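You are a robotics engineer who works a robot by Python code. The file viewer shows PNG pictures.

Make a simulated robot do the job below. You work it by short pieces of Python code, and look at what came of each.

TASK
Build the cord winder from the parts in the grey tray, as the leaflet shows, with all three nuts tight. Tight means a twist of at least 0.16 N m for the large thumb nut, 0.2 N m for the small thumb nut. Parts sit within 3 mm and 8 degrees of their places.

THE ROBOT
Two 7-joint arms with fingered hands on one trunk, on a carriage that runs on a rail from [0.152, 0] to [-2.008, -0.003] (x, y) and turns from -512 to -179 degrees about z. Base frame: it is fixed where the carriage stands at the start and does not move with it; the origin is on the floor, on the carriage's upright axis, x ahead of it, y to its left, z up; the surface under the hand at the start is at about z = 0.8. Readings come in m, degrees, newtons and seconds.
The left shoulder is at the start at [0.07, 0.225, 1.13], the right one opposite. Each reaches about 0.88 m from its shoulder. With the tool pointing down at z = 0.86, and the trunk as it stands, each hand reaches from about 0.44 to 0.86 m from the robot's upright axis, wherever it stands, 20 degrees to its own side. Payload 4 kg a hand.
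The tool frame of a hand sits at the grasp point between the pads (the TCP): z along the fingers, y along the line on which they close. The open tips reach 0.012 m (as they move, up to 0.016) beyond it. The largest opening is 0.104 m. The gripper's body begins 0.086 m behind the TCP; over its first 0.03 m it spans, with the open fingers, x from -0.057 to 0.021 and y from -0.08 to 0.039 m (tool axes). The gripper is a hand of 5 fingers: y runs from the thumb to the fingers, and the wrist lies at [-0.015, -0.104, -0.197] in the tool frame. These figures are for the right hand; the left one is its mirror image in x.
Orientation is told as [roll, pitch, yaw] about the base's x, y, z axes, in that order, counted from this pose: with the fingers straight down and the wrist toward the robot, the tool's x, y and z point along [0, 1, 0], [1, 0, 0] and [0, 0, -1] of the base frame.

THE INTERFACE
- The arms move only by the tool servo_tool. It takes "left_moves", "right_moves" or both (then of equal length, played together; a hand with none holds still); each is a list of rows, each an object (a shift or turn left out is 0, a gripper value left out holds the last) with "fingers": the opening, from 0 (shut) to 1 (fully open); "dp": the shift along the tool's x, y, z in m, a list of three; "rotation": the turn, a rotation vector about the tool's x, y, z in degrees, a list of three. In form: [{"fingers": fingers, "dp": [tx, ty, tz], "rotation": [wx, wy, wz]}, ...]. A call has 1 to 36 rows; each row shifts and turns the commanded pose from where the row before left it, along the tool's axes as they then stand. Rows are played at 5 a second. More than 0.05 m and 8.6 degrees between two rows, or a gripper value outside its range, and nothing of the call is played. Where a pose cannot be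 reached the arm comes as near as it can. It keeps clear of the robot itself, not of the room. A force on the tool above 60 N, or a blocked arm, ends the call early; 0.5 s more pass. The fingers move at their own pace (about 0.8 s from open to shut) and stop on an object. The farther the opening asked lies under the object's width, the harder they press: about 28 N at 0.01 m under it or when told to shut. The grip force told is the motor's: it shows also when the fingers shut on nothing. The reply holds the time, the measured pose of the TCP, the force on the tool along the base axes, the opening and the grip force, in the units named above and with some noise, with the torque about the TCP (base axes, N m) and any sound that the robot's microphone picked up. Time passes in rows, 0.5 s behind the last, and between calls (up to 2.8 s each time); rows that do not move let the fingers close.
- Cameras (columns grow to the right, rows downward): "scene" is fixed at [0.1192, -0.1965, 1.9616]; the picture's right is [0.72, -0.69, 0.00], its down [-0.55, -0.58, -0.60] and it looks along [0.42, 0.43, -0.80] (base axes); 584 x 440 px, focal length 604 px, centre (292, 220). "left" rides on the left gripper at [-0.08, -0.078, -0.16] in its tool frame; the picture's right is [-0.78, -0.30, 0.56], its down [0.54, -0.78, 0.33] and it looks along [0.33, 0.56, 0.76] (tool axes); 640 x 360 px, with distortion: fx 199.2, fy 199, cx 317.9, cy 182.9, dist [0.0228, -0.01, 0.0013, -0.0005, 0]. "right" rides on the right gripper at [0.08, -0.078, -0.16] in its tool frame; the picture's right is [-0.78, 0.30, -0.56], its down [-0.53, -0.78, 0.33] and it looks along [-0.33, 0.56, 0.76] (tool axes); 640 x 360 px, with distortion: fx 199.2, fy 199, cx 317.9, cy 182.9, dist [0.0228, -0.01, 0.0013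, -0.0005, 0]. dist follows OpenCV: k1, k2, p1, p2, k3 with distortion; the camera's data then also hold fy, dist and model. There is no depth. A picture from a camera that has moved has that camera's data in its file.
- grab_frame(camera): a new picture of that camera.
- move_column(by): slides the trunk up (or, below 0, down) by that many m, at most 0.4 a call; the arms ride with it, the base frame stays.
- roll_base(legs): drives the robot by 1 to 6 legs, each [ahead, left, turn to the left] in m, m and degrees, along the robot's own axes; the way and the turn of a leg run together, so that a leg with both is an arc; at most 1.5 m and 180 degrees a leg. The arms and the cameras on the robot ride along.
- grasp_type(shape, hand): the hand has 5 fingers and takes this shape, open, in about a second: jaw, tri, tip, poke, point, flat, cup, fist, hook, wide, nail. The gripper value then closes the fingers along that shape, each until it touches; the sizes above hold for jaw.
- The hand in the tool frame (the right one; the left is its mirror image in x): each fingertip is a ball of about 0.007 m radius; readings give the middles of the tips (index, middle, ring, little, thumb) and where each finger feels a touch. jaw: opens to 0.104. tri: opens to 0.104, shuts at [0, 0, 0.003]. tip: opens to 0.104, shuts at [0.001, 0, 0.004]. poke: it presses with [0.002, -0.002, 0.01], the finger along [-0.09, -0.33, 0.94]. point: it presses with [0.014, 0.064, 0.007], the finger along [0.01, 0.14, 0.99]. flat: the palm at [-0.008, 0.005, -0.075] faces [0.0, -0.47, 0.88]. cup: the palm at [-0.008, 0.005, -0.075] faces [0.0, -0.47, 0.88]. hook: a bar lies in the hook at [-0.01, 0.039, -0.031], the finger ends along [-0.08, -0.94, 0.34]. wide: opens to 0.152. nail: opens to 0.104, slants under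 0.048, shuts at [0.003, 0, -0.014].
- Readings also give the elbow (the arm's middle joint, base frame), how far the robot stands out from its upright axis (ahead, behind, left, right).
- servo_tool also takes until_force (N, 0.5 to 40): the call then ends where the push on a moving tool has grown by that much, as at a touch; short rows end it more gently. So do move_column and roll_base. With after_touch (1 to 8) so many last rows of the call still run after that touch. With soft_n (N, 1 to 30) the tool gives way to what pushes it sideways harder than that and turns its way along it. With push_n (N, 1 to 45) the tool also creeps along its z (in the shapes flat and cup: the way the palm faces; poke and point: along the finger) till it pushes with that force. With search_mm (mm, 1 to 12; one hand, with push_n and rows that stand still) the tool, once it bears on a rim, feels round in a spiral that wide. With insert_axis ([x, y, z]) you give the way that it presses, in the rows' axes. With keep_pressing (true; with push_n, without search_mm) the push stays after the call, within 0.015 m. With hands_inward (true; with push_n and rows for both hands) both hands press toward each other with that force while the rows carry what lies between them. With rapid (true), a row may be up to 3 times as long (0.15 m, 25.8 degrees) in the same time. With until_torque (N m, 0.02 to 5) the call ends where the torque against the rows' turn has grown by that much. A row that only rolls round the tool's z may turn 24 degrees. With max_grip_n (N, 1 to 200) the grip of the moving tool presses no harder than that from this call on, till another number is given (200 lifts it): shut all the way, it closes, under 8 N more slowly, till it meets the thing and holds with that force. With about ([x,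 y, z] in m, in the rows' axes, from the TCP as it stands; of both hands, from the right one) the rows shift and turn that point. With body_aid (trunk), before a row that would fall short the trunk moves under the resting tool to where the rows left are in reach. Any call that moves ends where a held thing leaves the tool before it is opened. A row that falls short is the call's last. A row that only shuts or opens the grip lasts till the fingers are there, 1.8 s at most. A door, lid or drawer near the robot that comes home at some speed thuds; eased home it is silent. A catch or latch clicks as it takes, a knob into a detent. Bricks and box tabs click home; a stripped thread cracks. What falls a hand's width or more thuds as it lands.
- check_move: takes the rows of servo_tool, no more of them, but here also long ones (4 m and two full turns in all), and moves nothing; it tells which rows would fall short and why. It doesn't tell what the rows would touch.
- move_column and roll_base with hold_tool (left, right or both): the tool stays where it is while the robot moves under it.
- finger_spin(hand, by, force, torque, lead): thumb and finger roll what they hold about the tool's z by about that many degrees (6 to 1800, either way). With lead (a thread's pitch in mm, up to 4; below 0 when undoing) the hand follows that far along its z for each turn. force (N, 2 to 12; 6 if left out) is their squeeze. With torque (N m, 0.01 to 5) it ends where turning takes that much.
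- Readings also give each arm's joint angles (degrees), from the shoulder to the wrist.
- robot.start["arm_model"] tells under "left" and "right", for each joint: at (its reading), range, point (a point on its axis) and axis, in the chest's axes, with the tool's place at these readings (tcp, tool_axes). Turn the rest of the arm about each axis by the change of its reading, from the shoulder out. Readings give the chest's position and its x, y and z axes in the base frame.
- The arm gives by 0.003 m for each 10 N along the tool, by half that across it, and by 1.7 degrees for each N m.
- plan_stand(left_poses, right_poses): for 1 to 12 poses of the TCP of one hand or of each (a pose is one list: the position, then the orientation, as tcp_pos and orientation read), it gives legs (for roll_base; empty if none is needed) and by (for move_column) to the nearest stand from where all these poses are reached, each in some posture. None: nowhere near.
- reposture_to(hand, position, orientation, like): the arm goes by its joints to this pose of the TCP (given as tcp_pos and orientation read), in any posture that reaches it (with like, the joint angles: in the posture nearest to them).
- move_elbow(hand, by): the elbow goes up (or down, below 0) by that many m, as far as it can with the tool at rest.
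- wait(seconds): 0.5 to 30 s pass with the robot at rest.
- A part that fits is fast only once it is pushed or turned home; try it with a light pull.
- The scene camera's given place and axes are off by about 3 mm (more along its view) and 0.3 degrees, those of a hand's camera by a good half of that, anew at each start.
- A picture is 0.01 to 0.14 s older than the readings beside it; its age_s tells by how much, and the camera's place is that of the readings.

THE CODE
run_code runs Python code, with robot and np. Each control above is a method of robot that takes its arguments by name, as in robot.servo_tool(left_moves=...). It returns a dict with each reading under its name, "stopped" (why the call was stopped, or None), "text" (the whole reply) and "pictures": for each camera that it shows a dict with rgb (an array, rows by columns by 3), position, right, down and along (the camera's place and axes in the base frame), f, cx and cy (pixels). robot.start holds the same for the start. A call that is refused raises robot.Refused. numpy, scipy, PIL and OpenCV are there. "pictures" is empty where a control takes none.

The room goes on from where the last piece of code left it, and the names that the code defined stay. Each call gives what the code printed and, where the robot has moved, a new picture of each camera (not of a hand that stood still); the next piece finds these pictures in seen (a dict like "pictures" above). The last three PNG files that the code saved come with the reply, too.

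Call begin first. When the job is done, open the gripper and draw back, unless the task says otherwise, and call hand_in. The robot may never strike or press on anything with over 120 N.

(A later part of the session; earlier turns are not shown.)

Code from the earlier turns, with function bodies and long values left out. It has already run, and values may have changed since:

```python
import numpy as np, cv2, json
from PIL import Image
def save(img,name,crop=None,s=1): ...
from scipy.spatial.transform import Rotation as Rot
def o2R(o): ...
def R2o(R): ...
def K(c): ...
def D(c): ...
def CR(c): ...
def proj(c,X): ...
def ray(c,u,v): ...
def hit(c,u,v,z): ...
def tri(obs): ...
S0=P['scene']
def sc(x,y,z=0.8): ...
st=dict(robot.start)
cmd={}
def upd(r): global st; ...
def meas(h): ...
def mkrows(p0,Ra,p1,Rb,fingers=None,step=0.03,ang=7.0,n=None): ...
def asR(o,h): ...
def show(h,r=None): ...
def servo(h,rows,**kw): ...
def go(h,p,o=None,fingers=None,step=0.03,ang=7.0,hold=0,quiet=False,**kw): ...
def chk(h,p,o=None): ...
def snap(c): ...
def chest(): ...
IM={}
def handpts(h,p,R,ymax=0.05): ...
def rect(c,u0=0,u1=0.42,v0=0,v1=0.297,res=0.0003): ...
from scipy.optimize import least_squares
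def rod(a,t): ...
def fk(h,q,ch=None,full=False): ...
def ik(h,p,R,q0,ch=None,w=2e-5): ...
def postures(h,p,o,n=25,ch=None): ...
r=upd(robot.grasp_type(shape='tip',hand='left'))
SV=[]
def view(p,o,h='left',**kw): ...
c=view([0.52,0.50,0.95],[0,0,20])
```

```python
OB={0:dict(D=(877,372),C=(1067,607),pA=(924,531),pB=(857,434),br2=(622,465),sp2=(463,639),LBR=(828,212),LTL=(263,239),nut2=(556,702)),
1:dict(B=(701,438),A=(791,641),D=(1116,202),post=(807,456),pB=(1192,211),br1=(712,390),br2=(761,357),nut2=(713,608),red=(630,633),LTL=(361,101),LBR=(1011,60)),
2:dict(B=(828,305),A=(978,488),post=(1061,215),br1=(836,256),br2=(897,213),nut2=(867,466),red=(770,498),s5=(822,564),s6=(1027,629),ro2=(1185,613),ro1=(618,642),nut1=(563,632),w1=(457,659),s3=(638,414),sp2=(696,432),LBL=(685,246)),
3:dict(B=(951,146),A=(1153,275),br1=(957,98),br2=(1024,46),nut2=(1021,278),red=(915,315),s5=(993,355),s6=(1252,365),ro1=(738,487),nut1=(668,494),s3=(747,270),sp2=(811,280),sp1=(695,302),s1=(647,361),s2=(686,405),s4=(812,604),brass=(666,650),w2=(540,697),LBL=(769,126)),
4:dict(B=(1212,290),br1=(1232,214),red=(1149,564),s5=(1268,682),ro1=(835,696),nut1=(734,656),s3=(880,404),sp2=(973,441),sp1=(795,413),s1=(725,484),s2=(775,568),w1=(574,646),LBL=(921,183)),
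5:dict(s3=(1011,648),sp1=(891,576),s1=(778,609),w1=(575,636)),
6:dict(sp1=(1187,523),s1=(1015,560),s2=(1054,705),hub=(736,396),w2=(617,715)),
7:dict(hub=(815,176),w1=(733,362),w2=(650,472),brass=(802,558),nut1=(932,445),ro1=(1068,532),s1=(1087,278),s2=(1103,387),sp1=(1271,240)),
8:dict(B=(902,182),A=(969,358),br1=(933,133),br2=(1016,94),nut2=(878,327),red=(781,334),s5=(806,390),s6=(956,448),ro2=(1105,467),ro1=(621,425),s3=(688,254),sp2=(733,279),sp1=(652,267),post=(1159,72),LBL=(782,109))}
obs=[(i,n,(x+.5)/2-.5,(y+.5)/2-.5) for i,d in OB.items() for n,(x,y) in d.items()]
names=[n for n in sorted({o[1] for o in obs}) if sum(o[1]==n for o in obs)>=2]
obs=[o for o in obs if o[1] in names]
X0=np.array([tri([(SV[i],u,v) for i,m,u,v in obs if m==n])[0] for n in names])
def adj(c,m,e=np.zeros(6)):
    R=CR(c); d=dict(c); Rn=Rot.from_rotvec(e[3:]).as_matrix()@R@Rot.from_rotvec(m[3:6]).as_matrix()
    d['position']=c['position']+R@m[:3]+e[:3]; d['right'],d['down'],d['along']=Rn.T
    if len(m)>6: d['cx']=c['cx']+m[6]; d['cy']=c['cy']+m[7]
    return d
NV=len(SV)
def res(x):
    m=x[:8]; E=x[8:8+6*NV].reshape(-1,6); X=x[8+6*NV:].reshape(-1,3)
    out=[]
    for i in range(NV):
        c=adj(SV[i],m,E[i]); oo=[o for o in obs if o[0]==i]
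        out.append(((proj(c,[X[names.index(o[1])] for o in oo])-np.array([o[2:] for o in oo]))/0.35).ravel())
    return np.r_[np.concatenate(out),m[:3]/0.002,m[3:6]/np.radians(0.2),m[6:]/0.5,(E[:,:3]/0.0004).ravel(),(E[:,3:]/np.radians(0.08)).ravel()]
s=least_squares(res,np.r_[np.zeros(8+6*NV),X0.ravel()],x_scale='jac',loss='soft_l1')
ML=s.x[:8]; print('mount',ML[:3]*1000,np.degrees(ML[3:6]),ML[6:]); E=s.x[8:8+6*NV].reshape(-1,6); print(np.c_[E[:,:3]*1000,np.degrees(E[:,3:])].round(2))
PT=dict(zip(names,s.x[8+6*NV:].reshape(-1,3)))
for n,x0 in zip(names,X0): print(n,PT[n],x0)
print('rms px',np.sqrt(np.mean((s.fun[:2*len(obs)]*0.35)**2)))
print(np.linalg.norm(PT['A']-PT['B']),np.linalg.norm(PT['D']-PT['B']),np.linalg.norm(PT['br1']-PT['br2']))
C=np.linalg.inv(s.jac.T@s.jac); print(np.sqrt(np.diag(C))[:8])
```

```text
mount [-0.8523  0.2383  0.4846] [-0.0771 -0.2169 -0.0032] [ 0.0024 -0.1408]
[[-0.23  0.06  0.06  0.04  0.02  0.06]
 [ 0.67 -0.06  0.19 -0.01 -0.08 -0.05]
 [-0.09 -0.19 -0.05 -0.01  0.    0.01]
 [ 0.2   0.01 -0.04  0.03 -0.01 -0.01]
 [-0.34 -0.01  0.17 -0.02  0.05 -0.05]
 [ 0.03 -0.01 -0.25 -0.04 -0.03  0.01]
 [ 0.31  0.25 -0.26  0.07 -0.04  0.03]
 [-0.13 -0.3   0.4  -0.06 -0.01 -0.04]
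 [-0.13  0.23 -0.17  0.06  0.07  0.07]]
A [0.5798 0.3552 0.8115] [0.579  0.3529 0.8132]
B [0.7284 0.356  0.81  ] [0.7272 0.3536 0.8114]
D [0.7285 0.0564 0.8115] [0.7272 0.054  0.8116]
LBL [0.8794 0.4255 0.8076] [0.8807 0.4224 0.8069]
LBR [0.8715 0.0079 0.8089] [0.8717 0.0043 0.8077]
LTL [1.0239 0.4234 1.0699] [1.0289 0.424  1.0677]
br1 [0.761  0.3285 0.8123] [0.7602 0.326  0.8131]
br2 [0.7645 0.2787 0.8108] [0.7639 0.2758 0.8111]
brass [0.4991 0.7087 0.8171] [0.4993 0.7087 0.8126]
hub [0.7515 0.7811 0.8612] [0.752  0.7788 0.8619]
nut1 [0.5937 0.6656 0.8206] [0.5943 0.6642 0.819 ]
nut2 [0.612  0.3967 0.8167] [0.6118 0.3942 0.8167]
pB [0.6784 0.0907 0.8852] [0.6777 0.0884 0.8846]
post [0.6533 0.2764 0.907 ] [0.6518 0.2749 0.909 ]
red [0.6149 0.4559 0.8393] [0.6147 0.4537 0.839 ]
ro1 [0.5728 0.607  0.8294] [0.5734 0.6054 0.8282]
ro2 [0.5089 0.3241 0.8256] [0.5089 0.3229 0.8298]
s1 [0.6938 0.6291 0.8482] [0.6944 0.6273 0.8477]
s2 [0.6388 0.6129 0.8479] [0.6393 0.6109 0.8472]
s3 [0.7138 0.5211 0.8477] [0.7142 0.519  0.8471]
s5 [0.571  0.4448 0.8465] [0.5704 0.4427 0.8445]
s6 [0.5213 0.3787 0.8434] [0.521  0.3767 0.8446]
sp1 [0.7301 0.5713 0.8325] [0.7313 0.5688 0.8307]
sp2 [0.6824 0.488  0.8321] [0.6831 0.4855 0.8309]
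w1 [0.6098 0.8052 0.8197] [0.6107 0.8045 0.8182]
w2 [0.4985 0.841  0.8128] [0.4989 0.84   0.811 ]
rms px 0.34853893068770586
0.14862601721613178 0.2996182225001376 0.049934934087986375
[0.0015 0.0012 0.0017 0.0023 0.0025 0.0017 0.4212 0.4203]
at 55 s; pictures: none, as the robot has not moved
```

```python
from PIL import ImageDraw
SVa=[adj(SV[i],ML,E[i]) for i in range(NV)]
def ortho(c,ctr,half=0.03,n=300,R=None):
    # plane view; image up=+x, left=+y
    g=(np.arange(n)-(n-1)/2)*2*half/n; U,V=np.meshgrid(g,g)
    R=np.eye(3) if R is None else R
    X=np.array(ctr)+(-V[...,None])*R[:,0]+(-U[...,None])*R[:,1]
    uv=proj(c,X.reshape(-1,3)).reshape(n,n,2).astype(np.float32)
    return cv2.remap(c['rgb'],uv[...,0],uv[...,1],cv2.INTER_CUBIC)
def gam(im,g=0.7): return (255*(np.asarray(im)/255.)**g).astype(np.uint8)
def grid(im,half,step=0.005,label=''):
    im=Image.fromarray(im); d=ImageDraw.Draw(im); n=im.width; k=int(half/step)
    for i in range(-k,k+1):
        t=(n-1)/2+i*step*n/2/half; L=5 if i%2==0 else 2
        d.line([t,n/2-L,t,n/2+L],fill=(0,255,255)); d.line([n/2-L,t,n/2+L,t],fill=(0,255,255))
    d.text((2,2),label,fill=(255,255,0)); return np.array(im)
def tile(ims,nc):
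    ims=list(ims)
    while len(ims)%nc: ims.append(np.zeros_like(ims[0]))
    return np.vstack([np.hstack(ims[i:i+nc]) for i in range(0,len(ims),nc)])
L=[('w1',7),('w2',7),('brass',7),('nut1',7),('nut2',3),('red',4),('s6',2),('s2',7),('sp1',6),('sp2',4),('ro2',2),('hub',6),('post',2),('br1',4),('pB',1),('post',1)]
save(tile([grid(gam(ortho(SVa[i],PT[n],0.025)),0.025,label=n) for n,i in L],4),'a.png')
save(tile([grid(gam(ortho(SVa[i],[0.7515,0.7811,0.815],0.075,600)),0.075,0.01) for i in (6,7)]+[grid(gam(ortho(SVa[i],[0.873,0.605,0.82],0.085,600)),0.085,0.01) for i in (5,4)],2),'b.png')
```

```text
at 55 s; pictures: a.png, b.png
```

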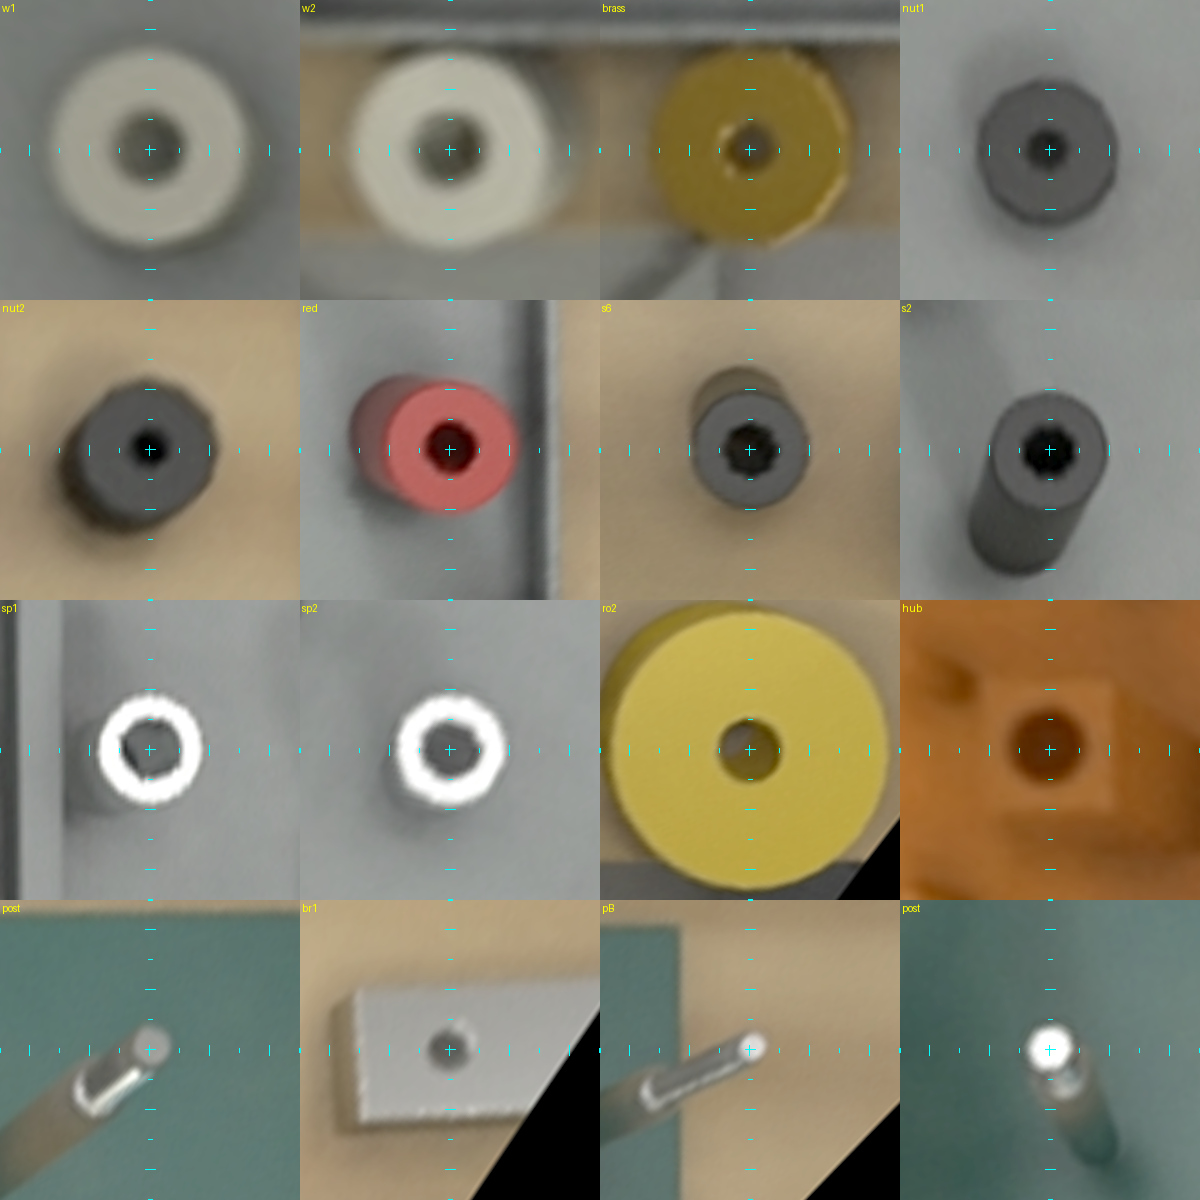

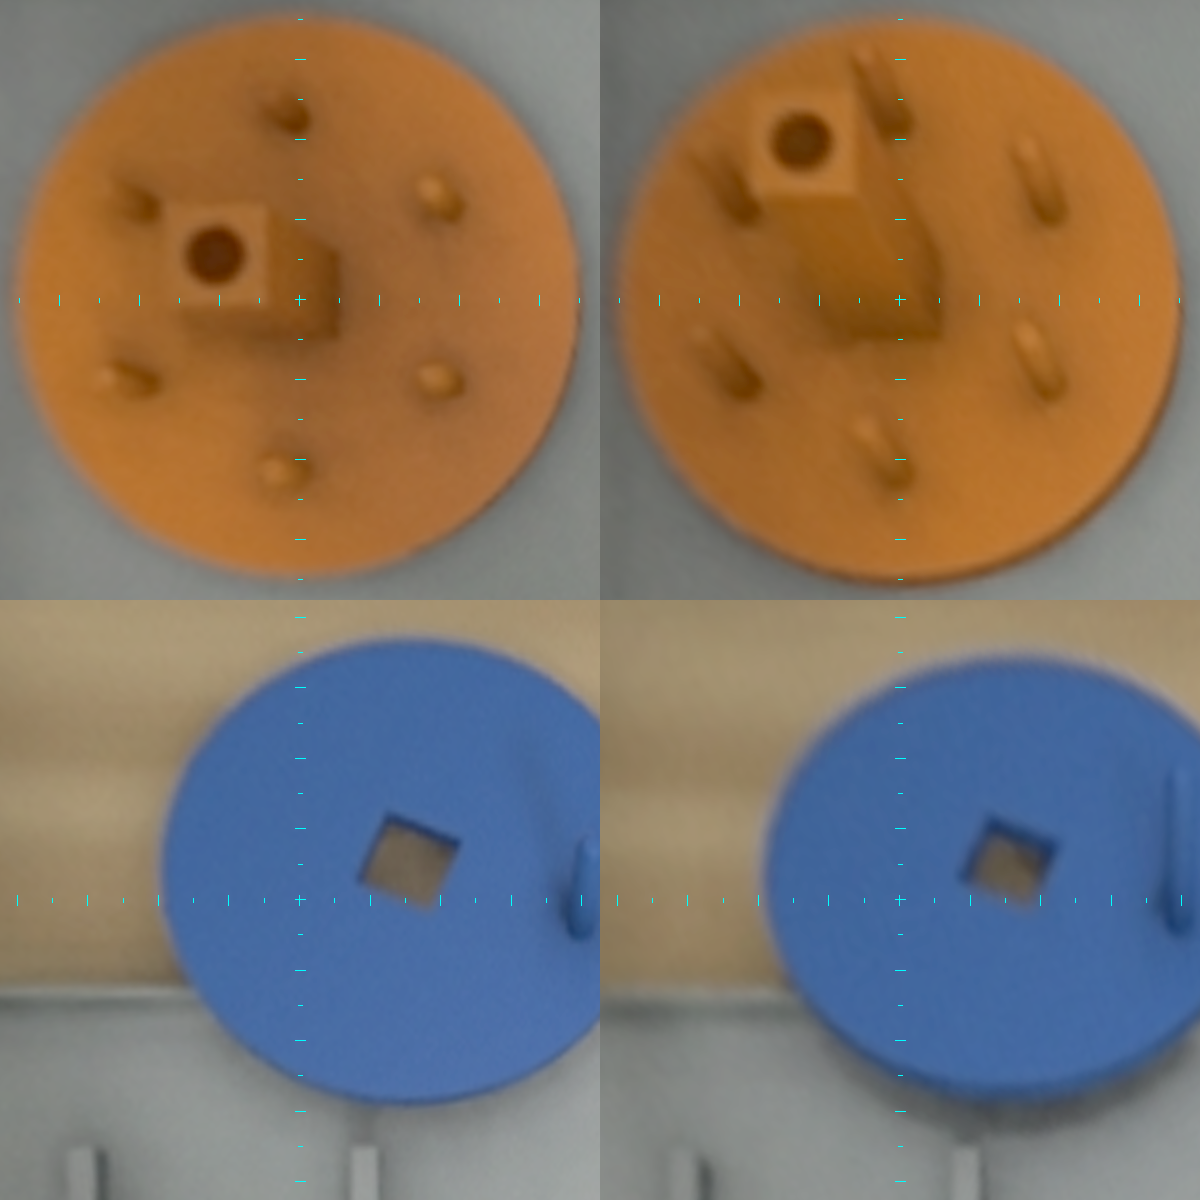

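```python
def h2(x): return (x+.5)/2-.5
def T2(l): return tri([(SVa[i],h2(x),h2(y)) for i,x,y in l])
print('table far corner',T2([(4,514,243),(5,635,170),(6,741,73),(3,468,250),(8,510,150)]))
A=[];b=[]
for i,x,y in [(4,330,121),(5,560,82),(6,720,32),(3,260,122),(8,420,72),(2,200,215),(1,150,298)]:
    d=ray(SVa[i],h2(x),h2(y)); n=np.array([-d[1],d[0]]); n/=np.linalg.norm(n); A.append(n); b.append(n@SVa[i]['position'][:2])
w=np.linalg.lstsq(np.array(A),np.array(b),rcond=None); print('wall corner',w[0],np.array(A)@w[0]-b)
print('table near corner',T2([(7,613,461),(6,579,696)]), hit(SVa[7],h2(613),h2(461),0.805))
print('tray corners',T2([(3,1082,440),(2,902,655),(8,848,467)]),T2([(7,637,438),(6,599,663),(3,511,675)]),T2([(7,769,128),(6,691,308)]))
save(tile([grid(gam(ortho(SVa[7],[0.52,0.83,0.812],0.075,600)),0.075,0.01),grid(gam(ortho(SVa[3],[0.52,0.83,0.812],0.075,600)),0.075,0.01)],2),'a.png')
for sh in ('tri','nail','tip'):
    r=upd(robot.grasp_type(shape=sh,hand='left'))
    for f in (0.5,0.35,0.2,0.0):
        r=servo('left',[{'fingers':f}]+[{}]*3); print(sh,f,r['left_finger_gap'],r['left_fingertips'])
        IM[sh+str(f)]=snap('left')
save(tile([IM[sh+str(f)]['rgb'][120:320,220:420] for sh in ('tri','nail','tip') for f in (0.5,0.35,0.2,0.0)],4),'b.png',s=1.6)
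```

```text
table far corner (array([1.1715, 0.8992, 0.7995]), [[-0.5, -0.1], [0.3, -0.0], [-0.3, 1.1], [-0.4, -0.5], [0.4, 0.2]])
wall corner [1.1751 0.9071] [-0.0038 -0.0012  0.0027  0.0014 -0.0024  0.0005  0.0029]
table near corner (array([0.4905, 0.8811, 0.8133]), [[0.6, 0.2], [-0.7, -0.1]]) [0.4887 0.889  0.805 ]
tray corners (array([0.5214, 0.435 , 0.8154]), [[1.0, 0.7], [0.3, -0.7], [-0.7, -0.3]]) (array([0.5203, 0.8686, 0.8144]), [[-0.3, -0.9], [-0.4, 0.8], [0.9, -0.1]]) (array([0.8416, 0.8654, 0.8222]), [[-0.0, -0.0], [0.0, 0.0]])
tri 0.5 0.0512 [[-0.0098, 0.0323, 0.0045], [0.0087, 0.0323, 0.0038], [0.0249, -0.0065, -0.0555], [0.037, -0.0079, -0.0621], [-0.0002, -0.0346, 0.0031]]
tri 0.35 0.0385 [[-0.009, 0.0256, 0.0043], [0.0096, 0.0246, 0.0042], [0.0249, -0.0065, -0.0555], [0.037, -0.0079, -0.0621], [0.0004, -0.0256, 0.0027]]
tri 0.2 0.0217 [[-0.0079, 0.0172, 0.0039], [0.0087, 0.0165, 0.0041], [0.0249, -0.0065, -0.0555], [0.0359, -0.0081, -0.0621], [-0.0002, -0.018, 0.0025]]
tri 0.0 0.0003 [[-0.0072, 0.005, 0.0031], [0.0081, 0.001, 0.0036], [0.0254, -0.0068, -0.062], [0.0363, -0.008, -0.0677], [-0.0008, 0.0008, 0.0014]]
nail 0.5 0.0524 [[0.0006, 0.0326, -0.011], [0.0087, -0.0036, -0.0473], [0.025, -0.0075, -0.0546], [0.0355, -0.0074, -0.062], [0.0002, -0.0341, -0.0118]]
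nail 0.35 0.0352 [[-0.0021, 0.0248, -0.0136], [0.0087, -0.0036, -0.0473], [0.025, -0.0075, -0.0546], [0.037, -0.0074, -0.0626], [-0.0012, -0.0259, -0.0153]]
nail 0.2 0.0205 [[-0.0027, 0.0182, -0.0129], [0.0087, -0.0036, -0.0473], [0.025, -0.0075, -0.0546], [0.0362, -0.0086, -0.0624], [-0.0022, -0.0177, -0.0155]]
nail 0.0 0.0 [[-0.0047, 0.0031, -0.0145], [0.0078, -0.0042, -0.0528], [0.0248, -0.0077, -0.0615], [0.0364, -0.0069, -0.067], [-0.0013, -0.0053, -0.0153]]
tip 0.5 0.0511 [[-0.0006, 0.0336, 0.004], [0.0094, -0.005, -0.0473], [0.0252, -0.0072, -0.0557], [0.0371, -0.0078, -0.0628], [0.0002, -0.0336, 0.0032]]
tip 0.35 0.0382 [[0.0001, 0.025, 0.0036], [0.0094, -0.005, -0.0473], [0.0252, -0.0072, -0.0557], [0.0371, -0.0078, -0.0628], [0.0, -0.0259, 0.0032]]
tip 0.2 0.0185 [[0.0001, 0.0164, 0.0038], [0.0074, -0.0045, -0.0478], [0.0252, -0.0072, -0.0557], [0.0371, -0.0078, -0.0628], [-0.0001, -0.0181, 0.0037]]
tip 0.0 0.0 [[-0.0028, 0.0014, 0.003], [0.0082, -0.0038, -0.052], [0.0251, -0.0077, -0.062], [0.0356, -0.0079, -0.0676], [0.0033, -0.0048, 0.0021]]
at 81 s; pictures: scene, left, a.png, b.png
```

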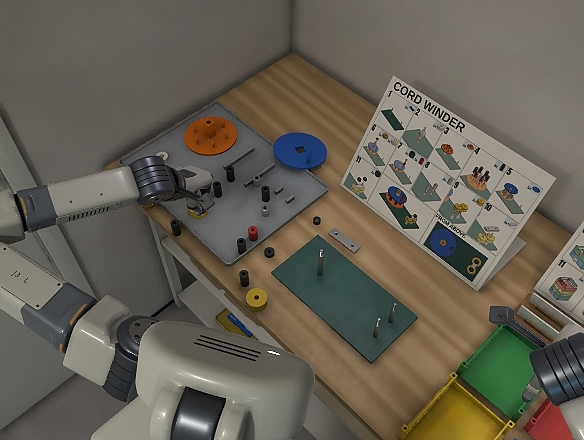

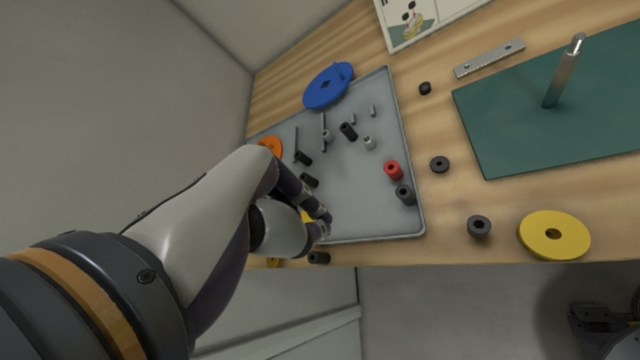

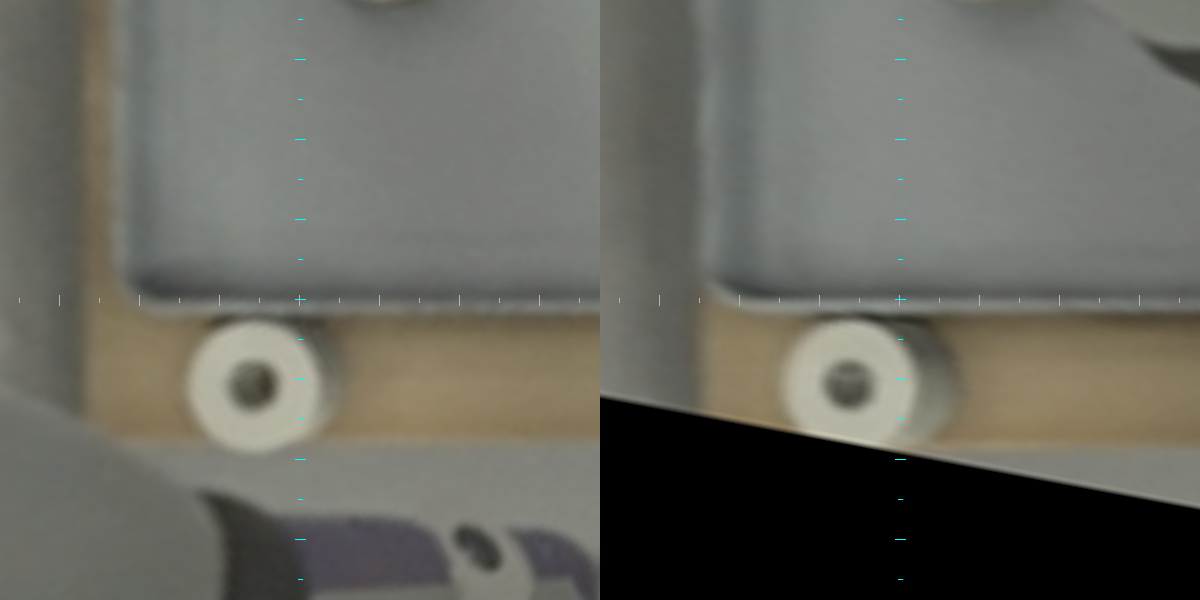

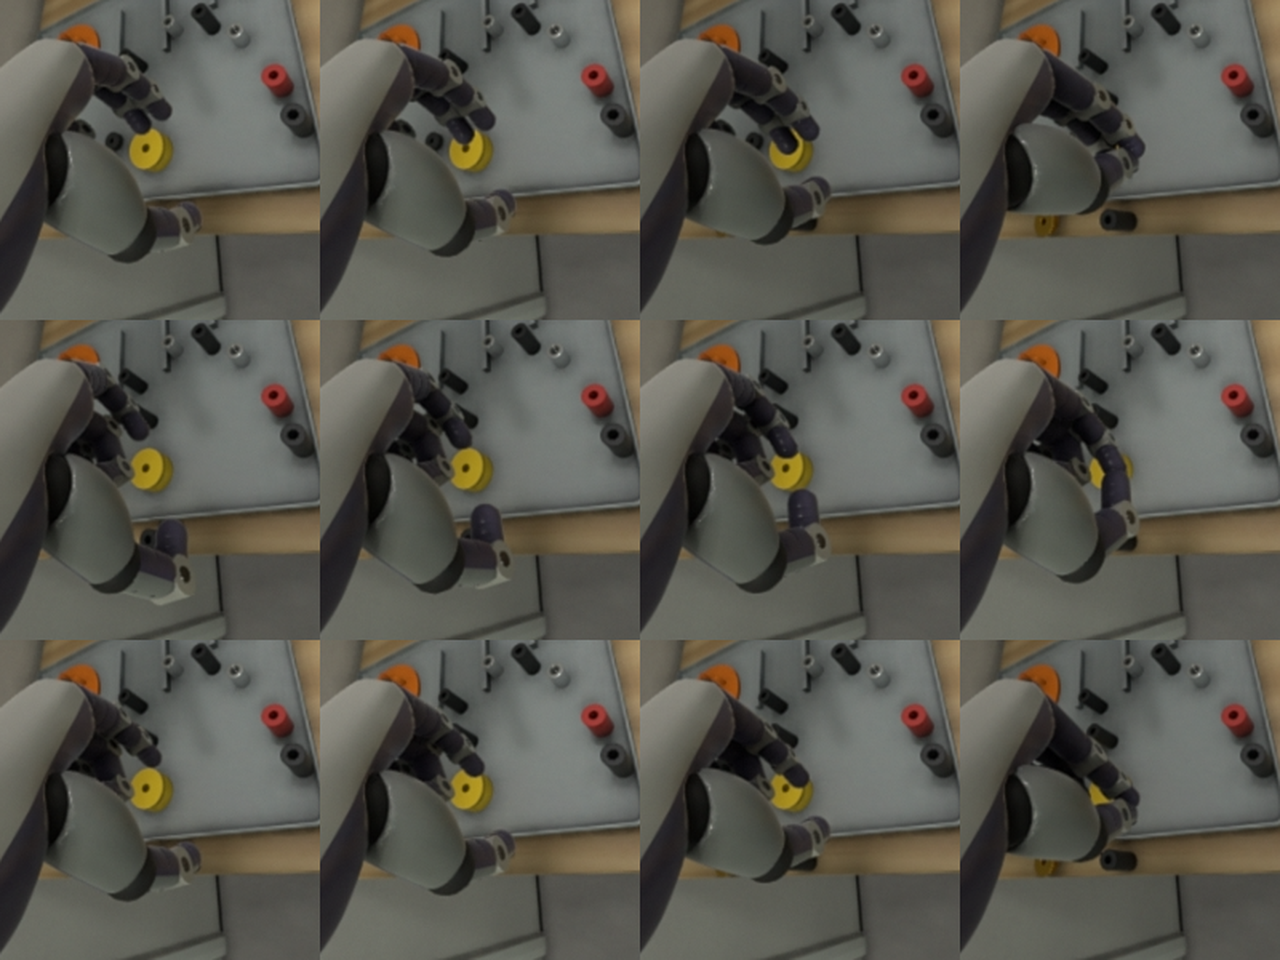

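```python
r=upd(robot.grasp_type(shape='tri',hand='left'))
r=go('left',[0.653,0.30,0.97],[0,0,0],fingers=0.32,hold=2)
r=upd(robot.grasp_type(shape='fist',hand='right'))
print(chk('right',[0.68,0.08,0.96],[0,-25,60]))
for m_,q_,e_ in postures('right',[0.68,0.08,0.96],[0,-25,60],14): print(round(m_),q_.round(0),e_.round(2))
print(st['right_joint angles'],st['left_joint angles'],st['left_elbow'])
```

```text
left t 84.7 p [0.655, 0.2999, 0.9701] o [0.2, 0.1, 0.2] F [0.2, 0.2, 0.6] T [0.01, 0.02, -0.01] gap 0.0327 gf 0.0 stop None
every row is in reach
right fingertips at the last pose, as now bent (base frame): [[0.662, 0.058, 1.008], [0.675, 0.05, 1.003], [0.685, 0.038, 1.01], [0.696, 0.031, 1.011], [0.668, 0.1, 0.984]]
36 [ 73.  31. -76. 108.  57. -40.  22.] [ 0.5  -0.38  1.05]
36 [ 53.  21. -51. 108.  54. -58.   6.] [ 0.47 -0.33  0.95]
36 [  95.   31. -102.  108. -128.   23. -136.] [ 0.51 -0.38  1.15]
31 [ 106.   28. -116.  108.   37.  -16.   68.] [ 0.51 -0.37  1.21]
22 [ 105.   28. -115.  108. -142.   16. -113.] [ 0.51 -0.37  1.21]
12 [  70.   30.  -72.  108. -123.   42. -160.] [ 0.5  -0.38  1.03]
0 [  39.    7.  -32.  108. -134.   73.  172.] [ 0.44 -0.25  0.88]
[106.3, 54.6, -82.5, 118.1, -104.9, 87.3, -116.9] [61.8, 69.0, -50.7, 122.3, 60.7, -81.3, 48.1] [0.3379, 0.5383, 1.0817]
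at 86 s; pictures: scene, right, left
```

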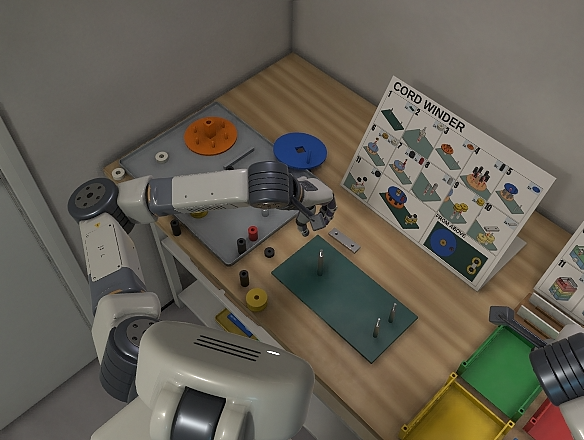

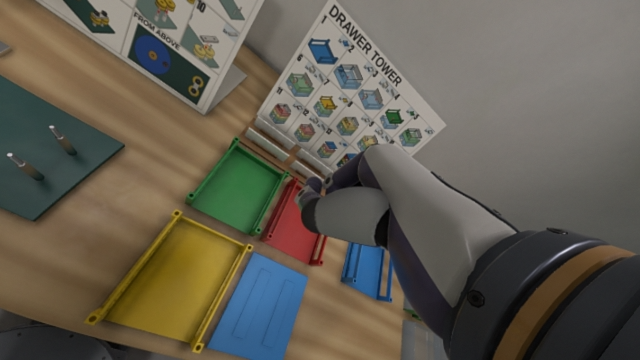

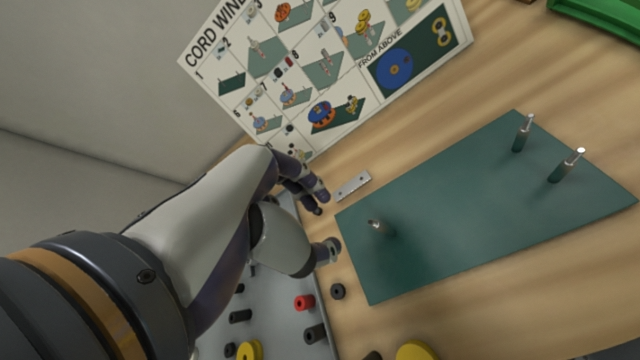

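```python
c=view([0.68,0.08,0.97],[0,-25,60],'right'); save(c,'a.png',s=2); print(st['right_joint angles'])
c=view([0.72,0.17,0.97],[0,-45,55],'right'); save(c,'b.png',s=2); print(st['right_joint angles'])
```

```text
right t 89.3 p [0.6824, 0.0794, 0.9701] o [0.0, -25.1, 59.8] F [-0.3, -0.3, -0.3] T [0.03, 0.0, 0.0] gap 0.0 gf 0.1 stop None
[85.5, 31.8, -89.4, 107.9, -122.5, 31.7, -147.6]
right t 90.9 p [0.7204, 0.1723, 0.9688] o [0.3, -45.0, 54.6] F [-0.4, 0.3, -0.3] T [-0.02, -0.05, 0.02] gap 0.0 gf 0.1 stop None
[61.7, 17.4, -71.9, 98.0, -160.5, 27.1, -135.9]
at 91 s; pictures: scene, right, a.png, b.png
```

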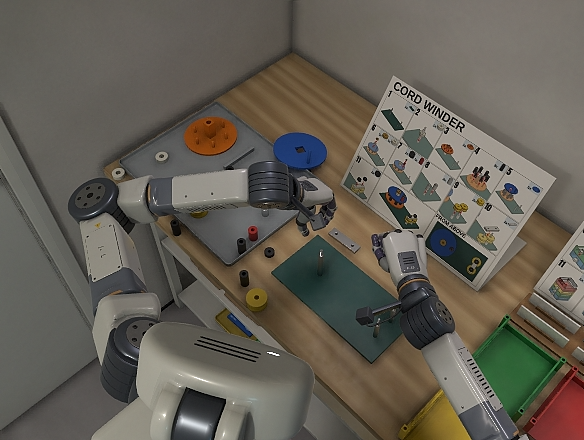

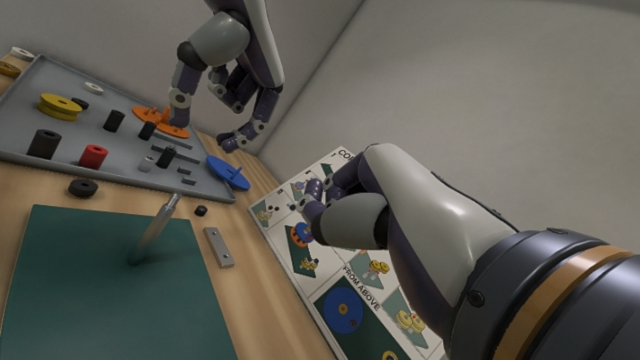

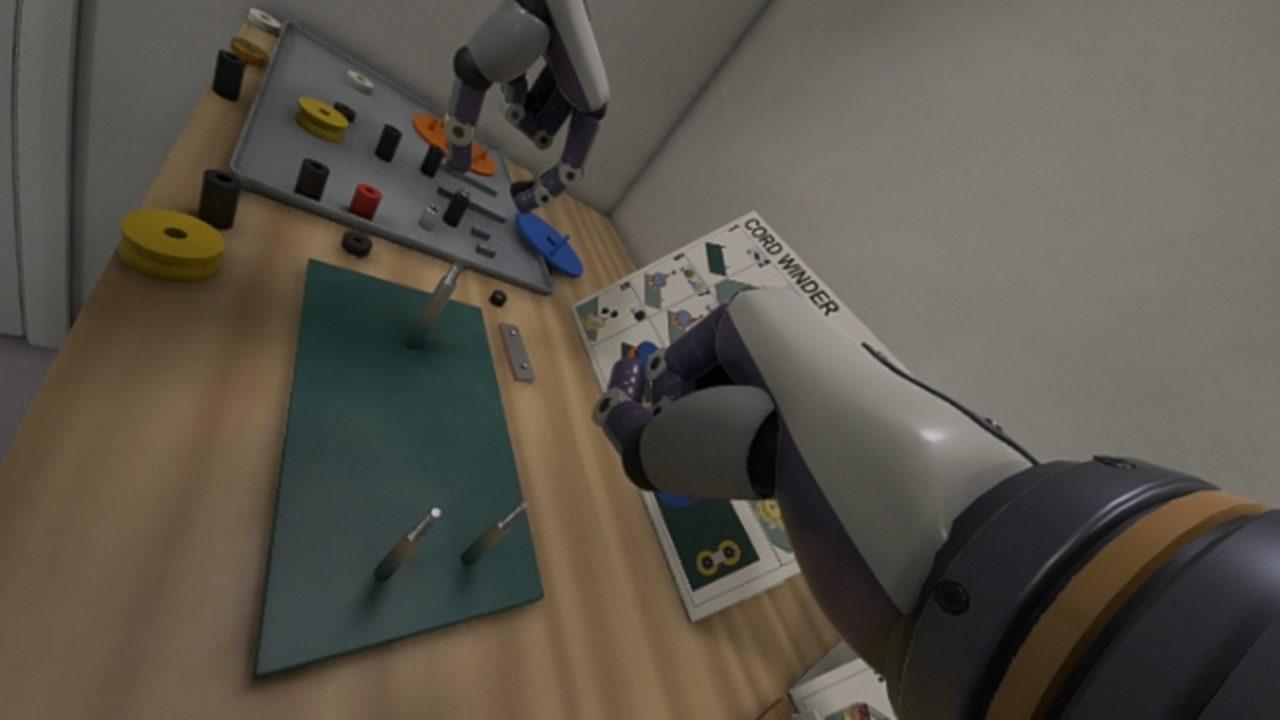

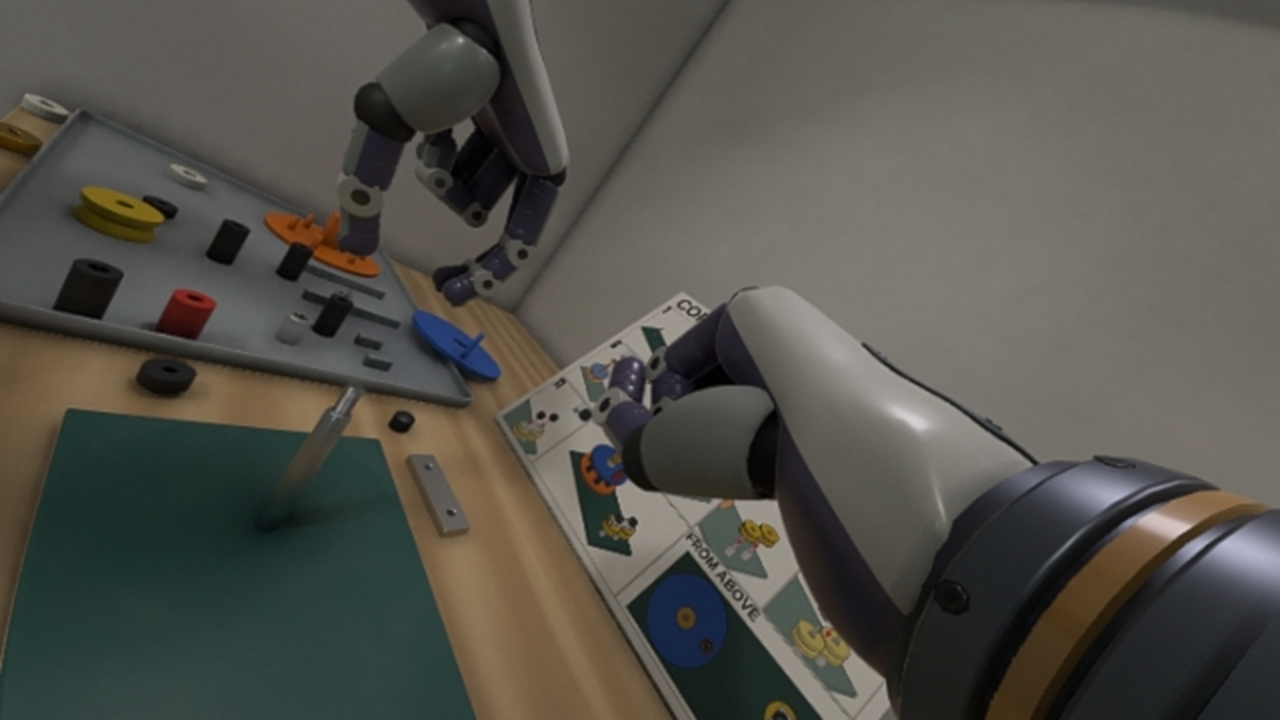

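```python
def lookR(c,t):
    z=c['position']-np.array(t); z/=np.linalg.norm(z); up=np.array([0,0,1.]); x=up-z*(up@z); x/=np.linalg.norm(x); return np.stack([x,np.cross(z,x),z],1)
def look(c,t,half=0.04,n=400,g=0.7,step=0.01,label=''):
    return grid(gam(ortho(c,t,half,n,lookR(c,t)),g),half,step,label)
Rside=np.array([[0,0,1],[-1,0,0],[0,-1,0.]]).T  # plane y=const: up=z, right=+x
go('left',[0.653,0.277,0.95],[0,0,0])
ims=[]
for sh,f in (('tri',0.32),('tri',0.19),('tip',0.32),('tip',0.19),('nail',0.32),('nail',0.19)):
    if st['left_shape']!=sh: upd(robot.grasp_type(shape=sh,hand='left'))
    r=servo('left',[{'fingers':f}]+[{}]*3); c=snap('right')
    ims.append(grid(gam(ortho(c,meas('left')[0]+[0,0,0.03],0.06,400,Rside),0.6),0.06,0.01,sh+str(f)))
save(tile(ims,3),'a.png')
```

```text
left t 91.8 p [0.6545, 0.2779, 0.9501] o [0.2, 0.1, 0.2] F [-0.3, -0.4, -0.3] T [-0.02, -0.01, 0.01] gap 0.0328 gf 0.1 stop None
at 103 s; pictures: scene, left, a.png
```

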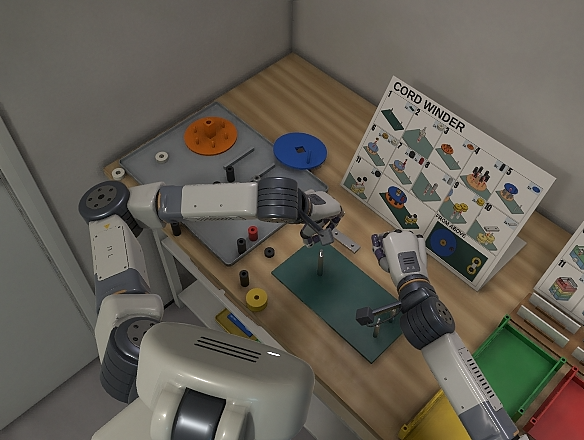

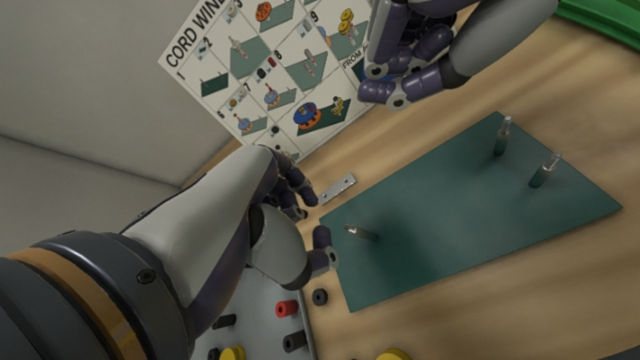

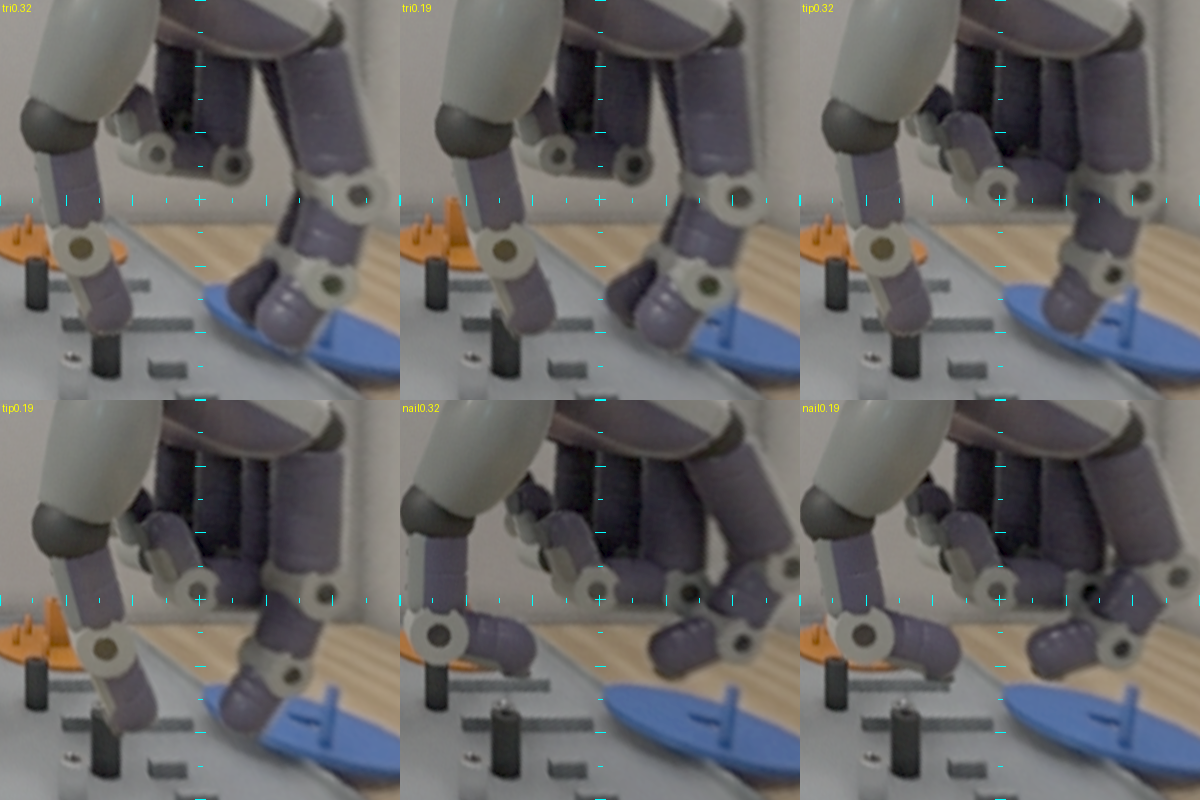

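```python
upd(robot.grasp_type(shape='tri',hand='left'))
go('left',[0.653,0.33,0.97],[0,0,0],fingers=0.48)
go('left',[0.61,0.70,0.95],[0,0,30]); print(st['left_joint angles'])
go('left',[0.61,0.80,0.88],[0,0,30],hold=3); print(st['left_joint angles'],st['left_elbow'])
for i in range(6):
    r=robot.grab_frame(camera='left'); c=r['pictures']['left']
    if 'left_tcp_pos' in r:
        R=o2R(r['left_orientation']); print(r['time_s'],r['left_tcp_pos'],r['left_orientation'],(c['position']-r['left_tcp_pos'])@R,(R.T@CR(c)).ravel())
    else: print(r.keys(),c['position'],c['along'])
```

```text
left t 104.9 p [0.6535, 0.332, 0.9687] o [0.1, 0.1, 0.2] F [-0.7, 1.0, -0.9] T [0.02, 0.02, -0.01] gap 0.0569 gf 0.5 stop None
left t 108.0 p [0.6099, 0.7004, 0.9515] o [-0.3, 0.2, 30.1] F [0.4, 0.2, 0.2] T [0.0, 0.02, 0.0] gap 0.0493 gf 0.1 stop None
[50.0, 95.4, -51.1, 80.0, 82.1, -54.4, 19.8]
left t 110.0 p [0.609, 0.8005, 0.8807] o [-0.1, 0.1, 30.1] F [-0.6, 0.6, 0.6] T [0.01, 0.02, -0.01] gap 0.0493 gf 0.1 stop None
[49.4, 82.6, -51.0, 48.7, 91.7, -49.2, -7.1] [0.262, 0.5597, 1.1019]
dict_keys(['stopped', 'text', 'taken', 'pictures']) [0.5816 0.6934 1.0399] [ 0.3122  0.5654 -0.7635]
dict_keys(['stopped', 'text', 'taken', 'pictures']) [0.5816 0.6934 1.0399] [ 0.3122  0.5654 -0.7635]
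dict_keys(['stopped', 'text', 'taken', 'pictures']) [0.5816 0.6934 1.0399] [ 0.3122  0.5654 -0.7635]
dict_keys(['stopped', 'text', 'taken', 'pictures']) [0.5816 0.6934 1.0399] [ 0.3122  0.5654 -0.7635]
dict_keys(['stopped', 'text', 'taken', 'pictures']) [0.5816 0.6934 1.0399] [ 0.3122  0.5654 -0.7635]
dict_keys(['stopped', 'text', 'taken', 'pictures']) [0.5816 0.6934 1.0399] [ 0.3122  0.5654 -0.7635]
at 110 s; pictures: scene, left
```

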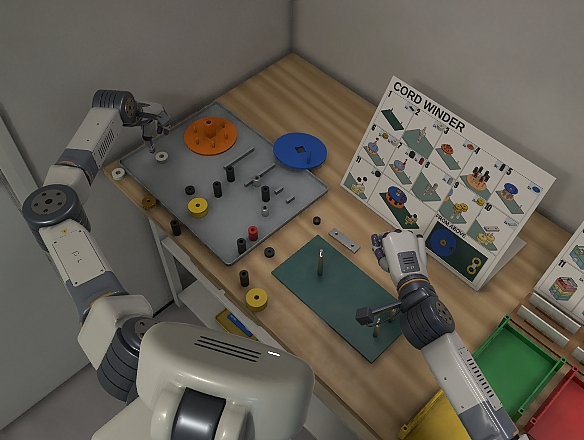

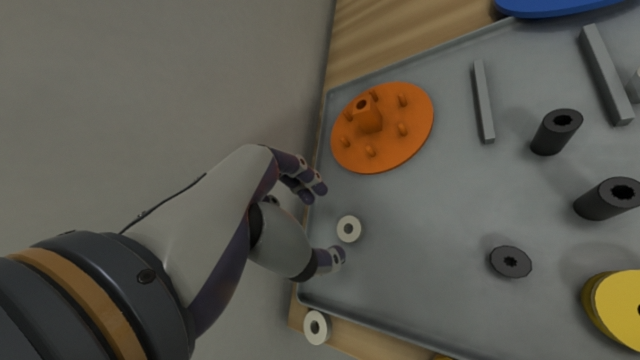

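```python
MT={}
for h in('left','right'):
    a=[((c['position']-c['tcp'][0])@c['tcp'][1],c['tcp'][1].T@CR(c)) for c in SV if c['h']==h]
    ps=np.array([x[0] for x in a]); Rm=Rot.from_matrix([x[1] for x in a]); MT[h]=(ps.mean(0),Rm.mean().as_matrix())
    print(h,ps.mean(0),ps.std(0)*1000,(Rm*Rm.mean().inv()).as_rotvec(degrees=True).std(0))
for i in range(6):
    r=upd(robot.wait(seconds=0.5)); c=snap('left'); R=o2R(r['left_orientation'])
    print(r['time_s'],r['left_tcp_pos'],r['left_orientation'],c['position'],c['along'],r['left_ft_force'])
from scipy.ndimage import map_coordinates,gaussian_filter
def fitcirc(c,ctr,radii,R=None,search=0.003,dr=0.0006,res=0.0001,sel=None):
    R=np.eye(3) if R is None else R; ctr=np.array(ctr,float)
    half=max(radii)+search+0.002; n=int(2*half/res); res=2*half/n
    im=np.sqrt(ortho(c,ctr,half,n,R).astype(float)+4)
    gy=gaussian_filter(im,(3,3,0),order=(1,0,0)); gx=gaussian_filter(im,(3,3,0),order=(0,1,0))
    th=np.linspace(0,2*np.pi,90,endpoint=False)
    if sel is not None: th=th[sel(np.degrees(th))]
    ca,sa=np.cos(th),np.sin(th)  # in plane axes R[:,0],R[:,1]
    def score(a,b,r):
        a=np.asarray(a)[...,None];b=np.asarray(b)[...,None]
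        row=np.clip(np.rint((n-1)/2-(a+r*ca)/res).astype(int),0,n-1); col=np.clip(np.rint((n-1)/2-(b+r*sa)/res).astype(int),0,n-1)
        g=-(gy[row,col]*ca[:,None]+gx[row,col]*sa[:,None]); return (np.linalg.norm(g,axis=-1)**0.7).mean(-1)
    g=np.arange(-search,search+1e-9,res); A_,B_=np.meshgrid(g,g,indexing='ij'); tot=0; rs=[]
    for r in radii:
        rr=r+np.arange(-dr,dr+1e-9,0.0002); sc_=np.stack([score(A_,B_,x) for x in rr]); tot=tot+sc_.max(0); rs.append(rr[sc_.argmax(0)])
    i=np.unravel_index(gaussian_filter(tot,1).argmax(),tot.shape)
    return ctr+A_[i]*R[:,0]+B_[i]*R[:,1],[round(float(x[i]),4) for x in rs]
def circview(c,ctr,radii,R=None,half=0.025,n=400,label='',g=0.7):
    im=Image.fromarray(grid(gam(ortho(c,ctr,half,n,R),g),half,label=label)); d=ImageDraw.Draw(im)
    for r in radii:
        for t in np.linspace(0,2*np.pi,48,endpoint=False):
            x=(n-1)/2+r*np.cos(t)*n/2/half;y=(n-1)/2+r*np.sin(t)*n/2/half; d.rectangle([x-.5,y-.5,x+.5,y+.5],fill=(255,0,255))
    return np.array(im)
MM={'left':ML,'right':np.zeros(8)}
c=adj(snap('left'),ML); p_,rr=fitcirc(c,PT['w1'],[0.0065,0.016]); print(p_,rr,PT['w1'])
p2,rr2=fitcirc(c,PT['hub'],[0.0063]); print(p2,rr2,PT['hub'])
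save(tile([circview(c,p_,rr),circview(c,p2,rr2)],2),'a.png')
```

```text
left [-0.0803 -0.0779 -0.1605] [1.1915 0.928  0.7548] [0.0941 0.0573 0.0623]
right [ 0.0804 -0.0778 -0.1601] [0.387  0.045  0.0224] [0.0292 0.0324 0.0414]
110.5 [0.6089, 0.8004, 0.8809] [-0.1, 0.1, 30.1] [0.5814 0.6932 1.0401] [ 0.3123  0.5656 -0.7633] [0.6, 0.5, 0.1]
111.0 [0.6089, 0.8003, 0.881] [-0.1, 0.1, 30.1] [0.5814 0.6932 1.0401] [ 0.3123  0.5656 -0.7633] [0.2, -0.1, -0.1]
111.5 [0.6089, 0.8003, 0.881] [-0.1, 0.1, 30.1] [0.5814 0.6932 1.0401] [ 0.3124  0.5656 -0.7633] [-0.3, -0.1, -0.4]
112.0 [0.6089, 0.8003, 0.881] [-0.1, 0.1, 30.1] [0.5814 0.6932 1.0401] [ 0.3124  0.5655 -0.7633] [0.2, -0.5, 0.1]
112.5 [0.6089, 0.8003, 0.881] [-0.1, 0.1, 30.1] [0.5814 0.6932 1.0401] [ 0.3124  0.5655 -0.7633] [-0.2, -0.2, 0.4]
113.0 [0.6089, 0.8003, 0.881] [-0.1, 0.1, 30.1] [0.5814 0.6932 1.0401] [ 0.3124  0.5655 -0.7633] [0.1, -0.8, -0.3]
[0.6094 0.8048 0.8197] [0.0059, 0.016] [0.6098 0.8052 0.8197]
[0.7504 0.7811 0.8612] [0.0063] [0.7515 0.7811 0.8612]
at 113 s; pictures: scene, a.png
```

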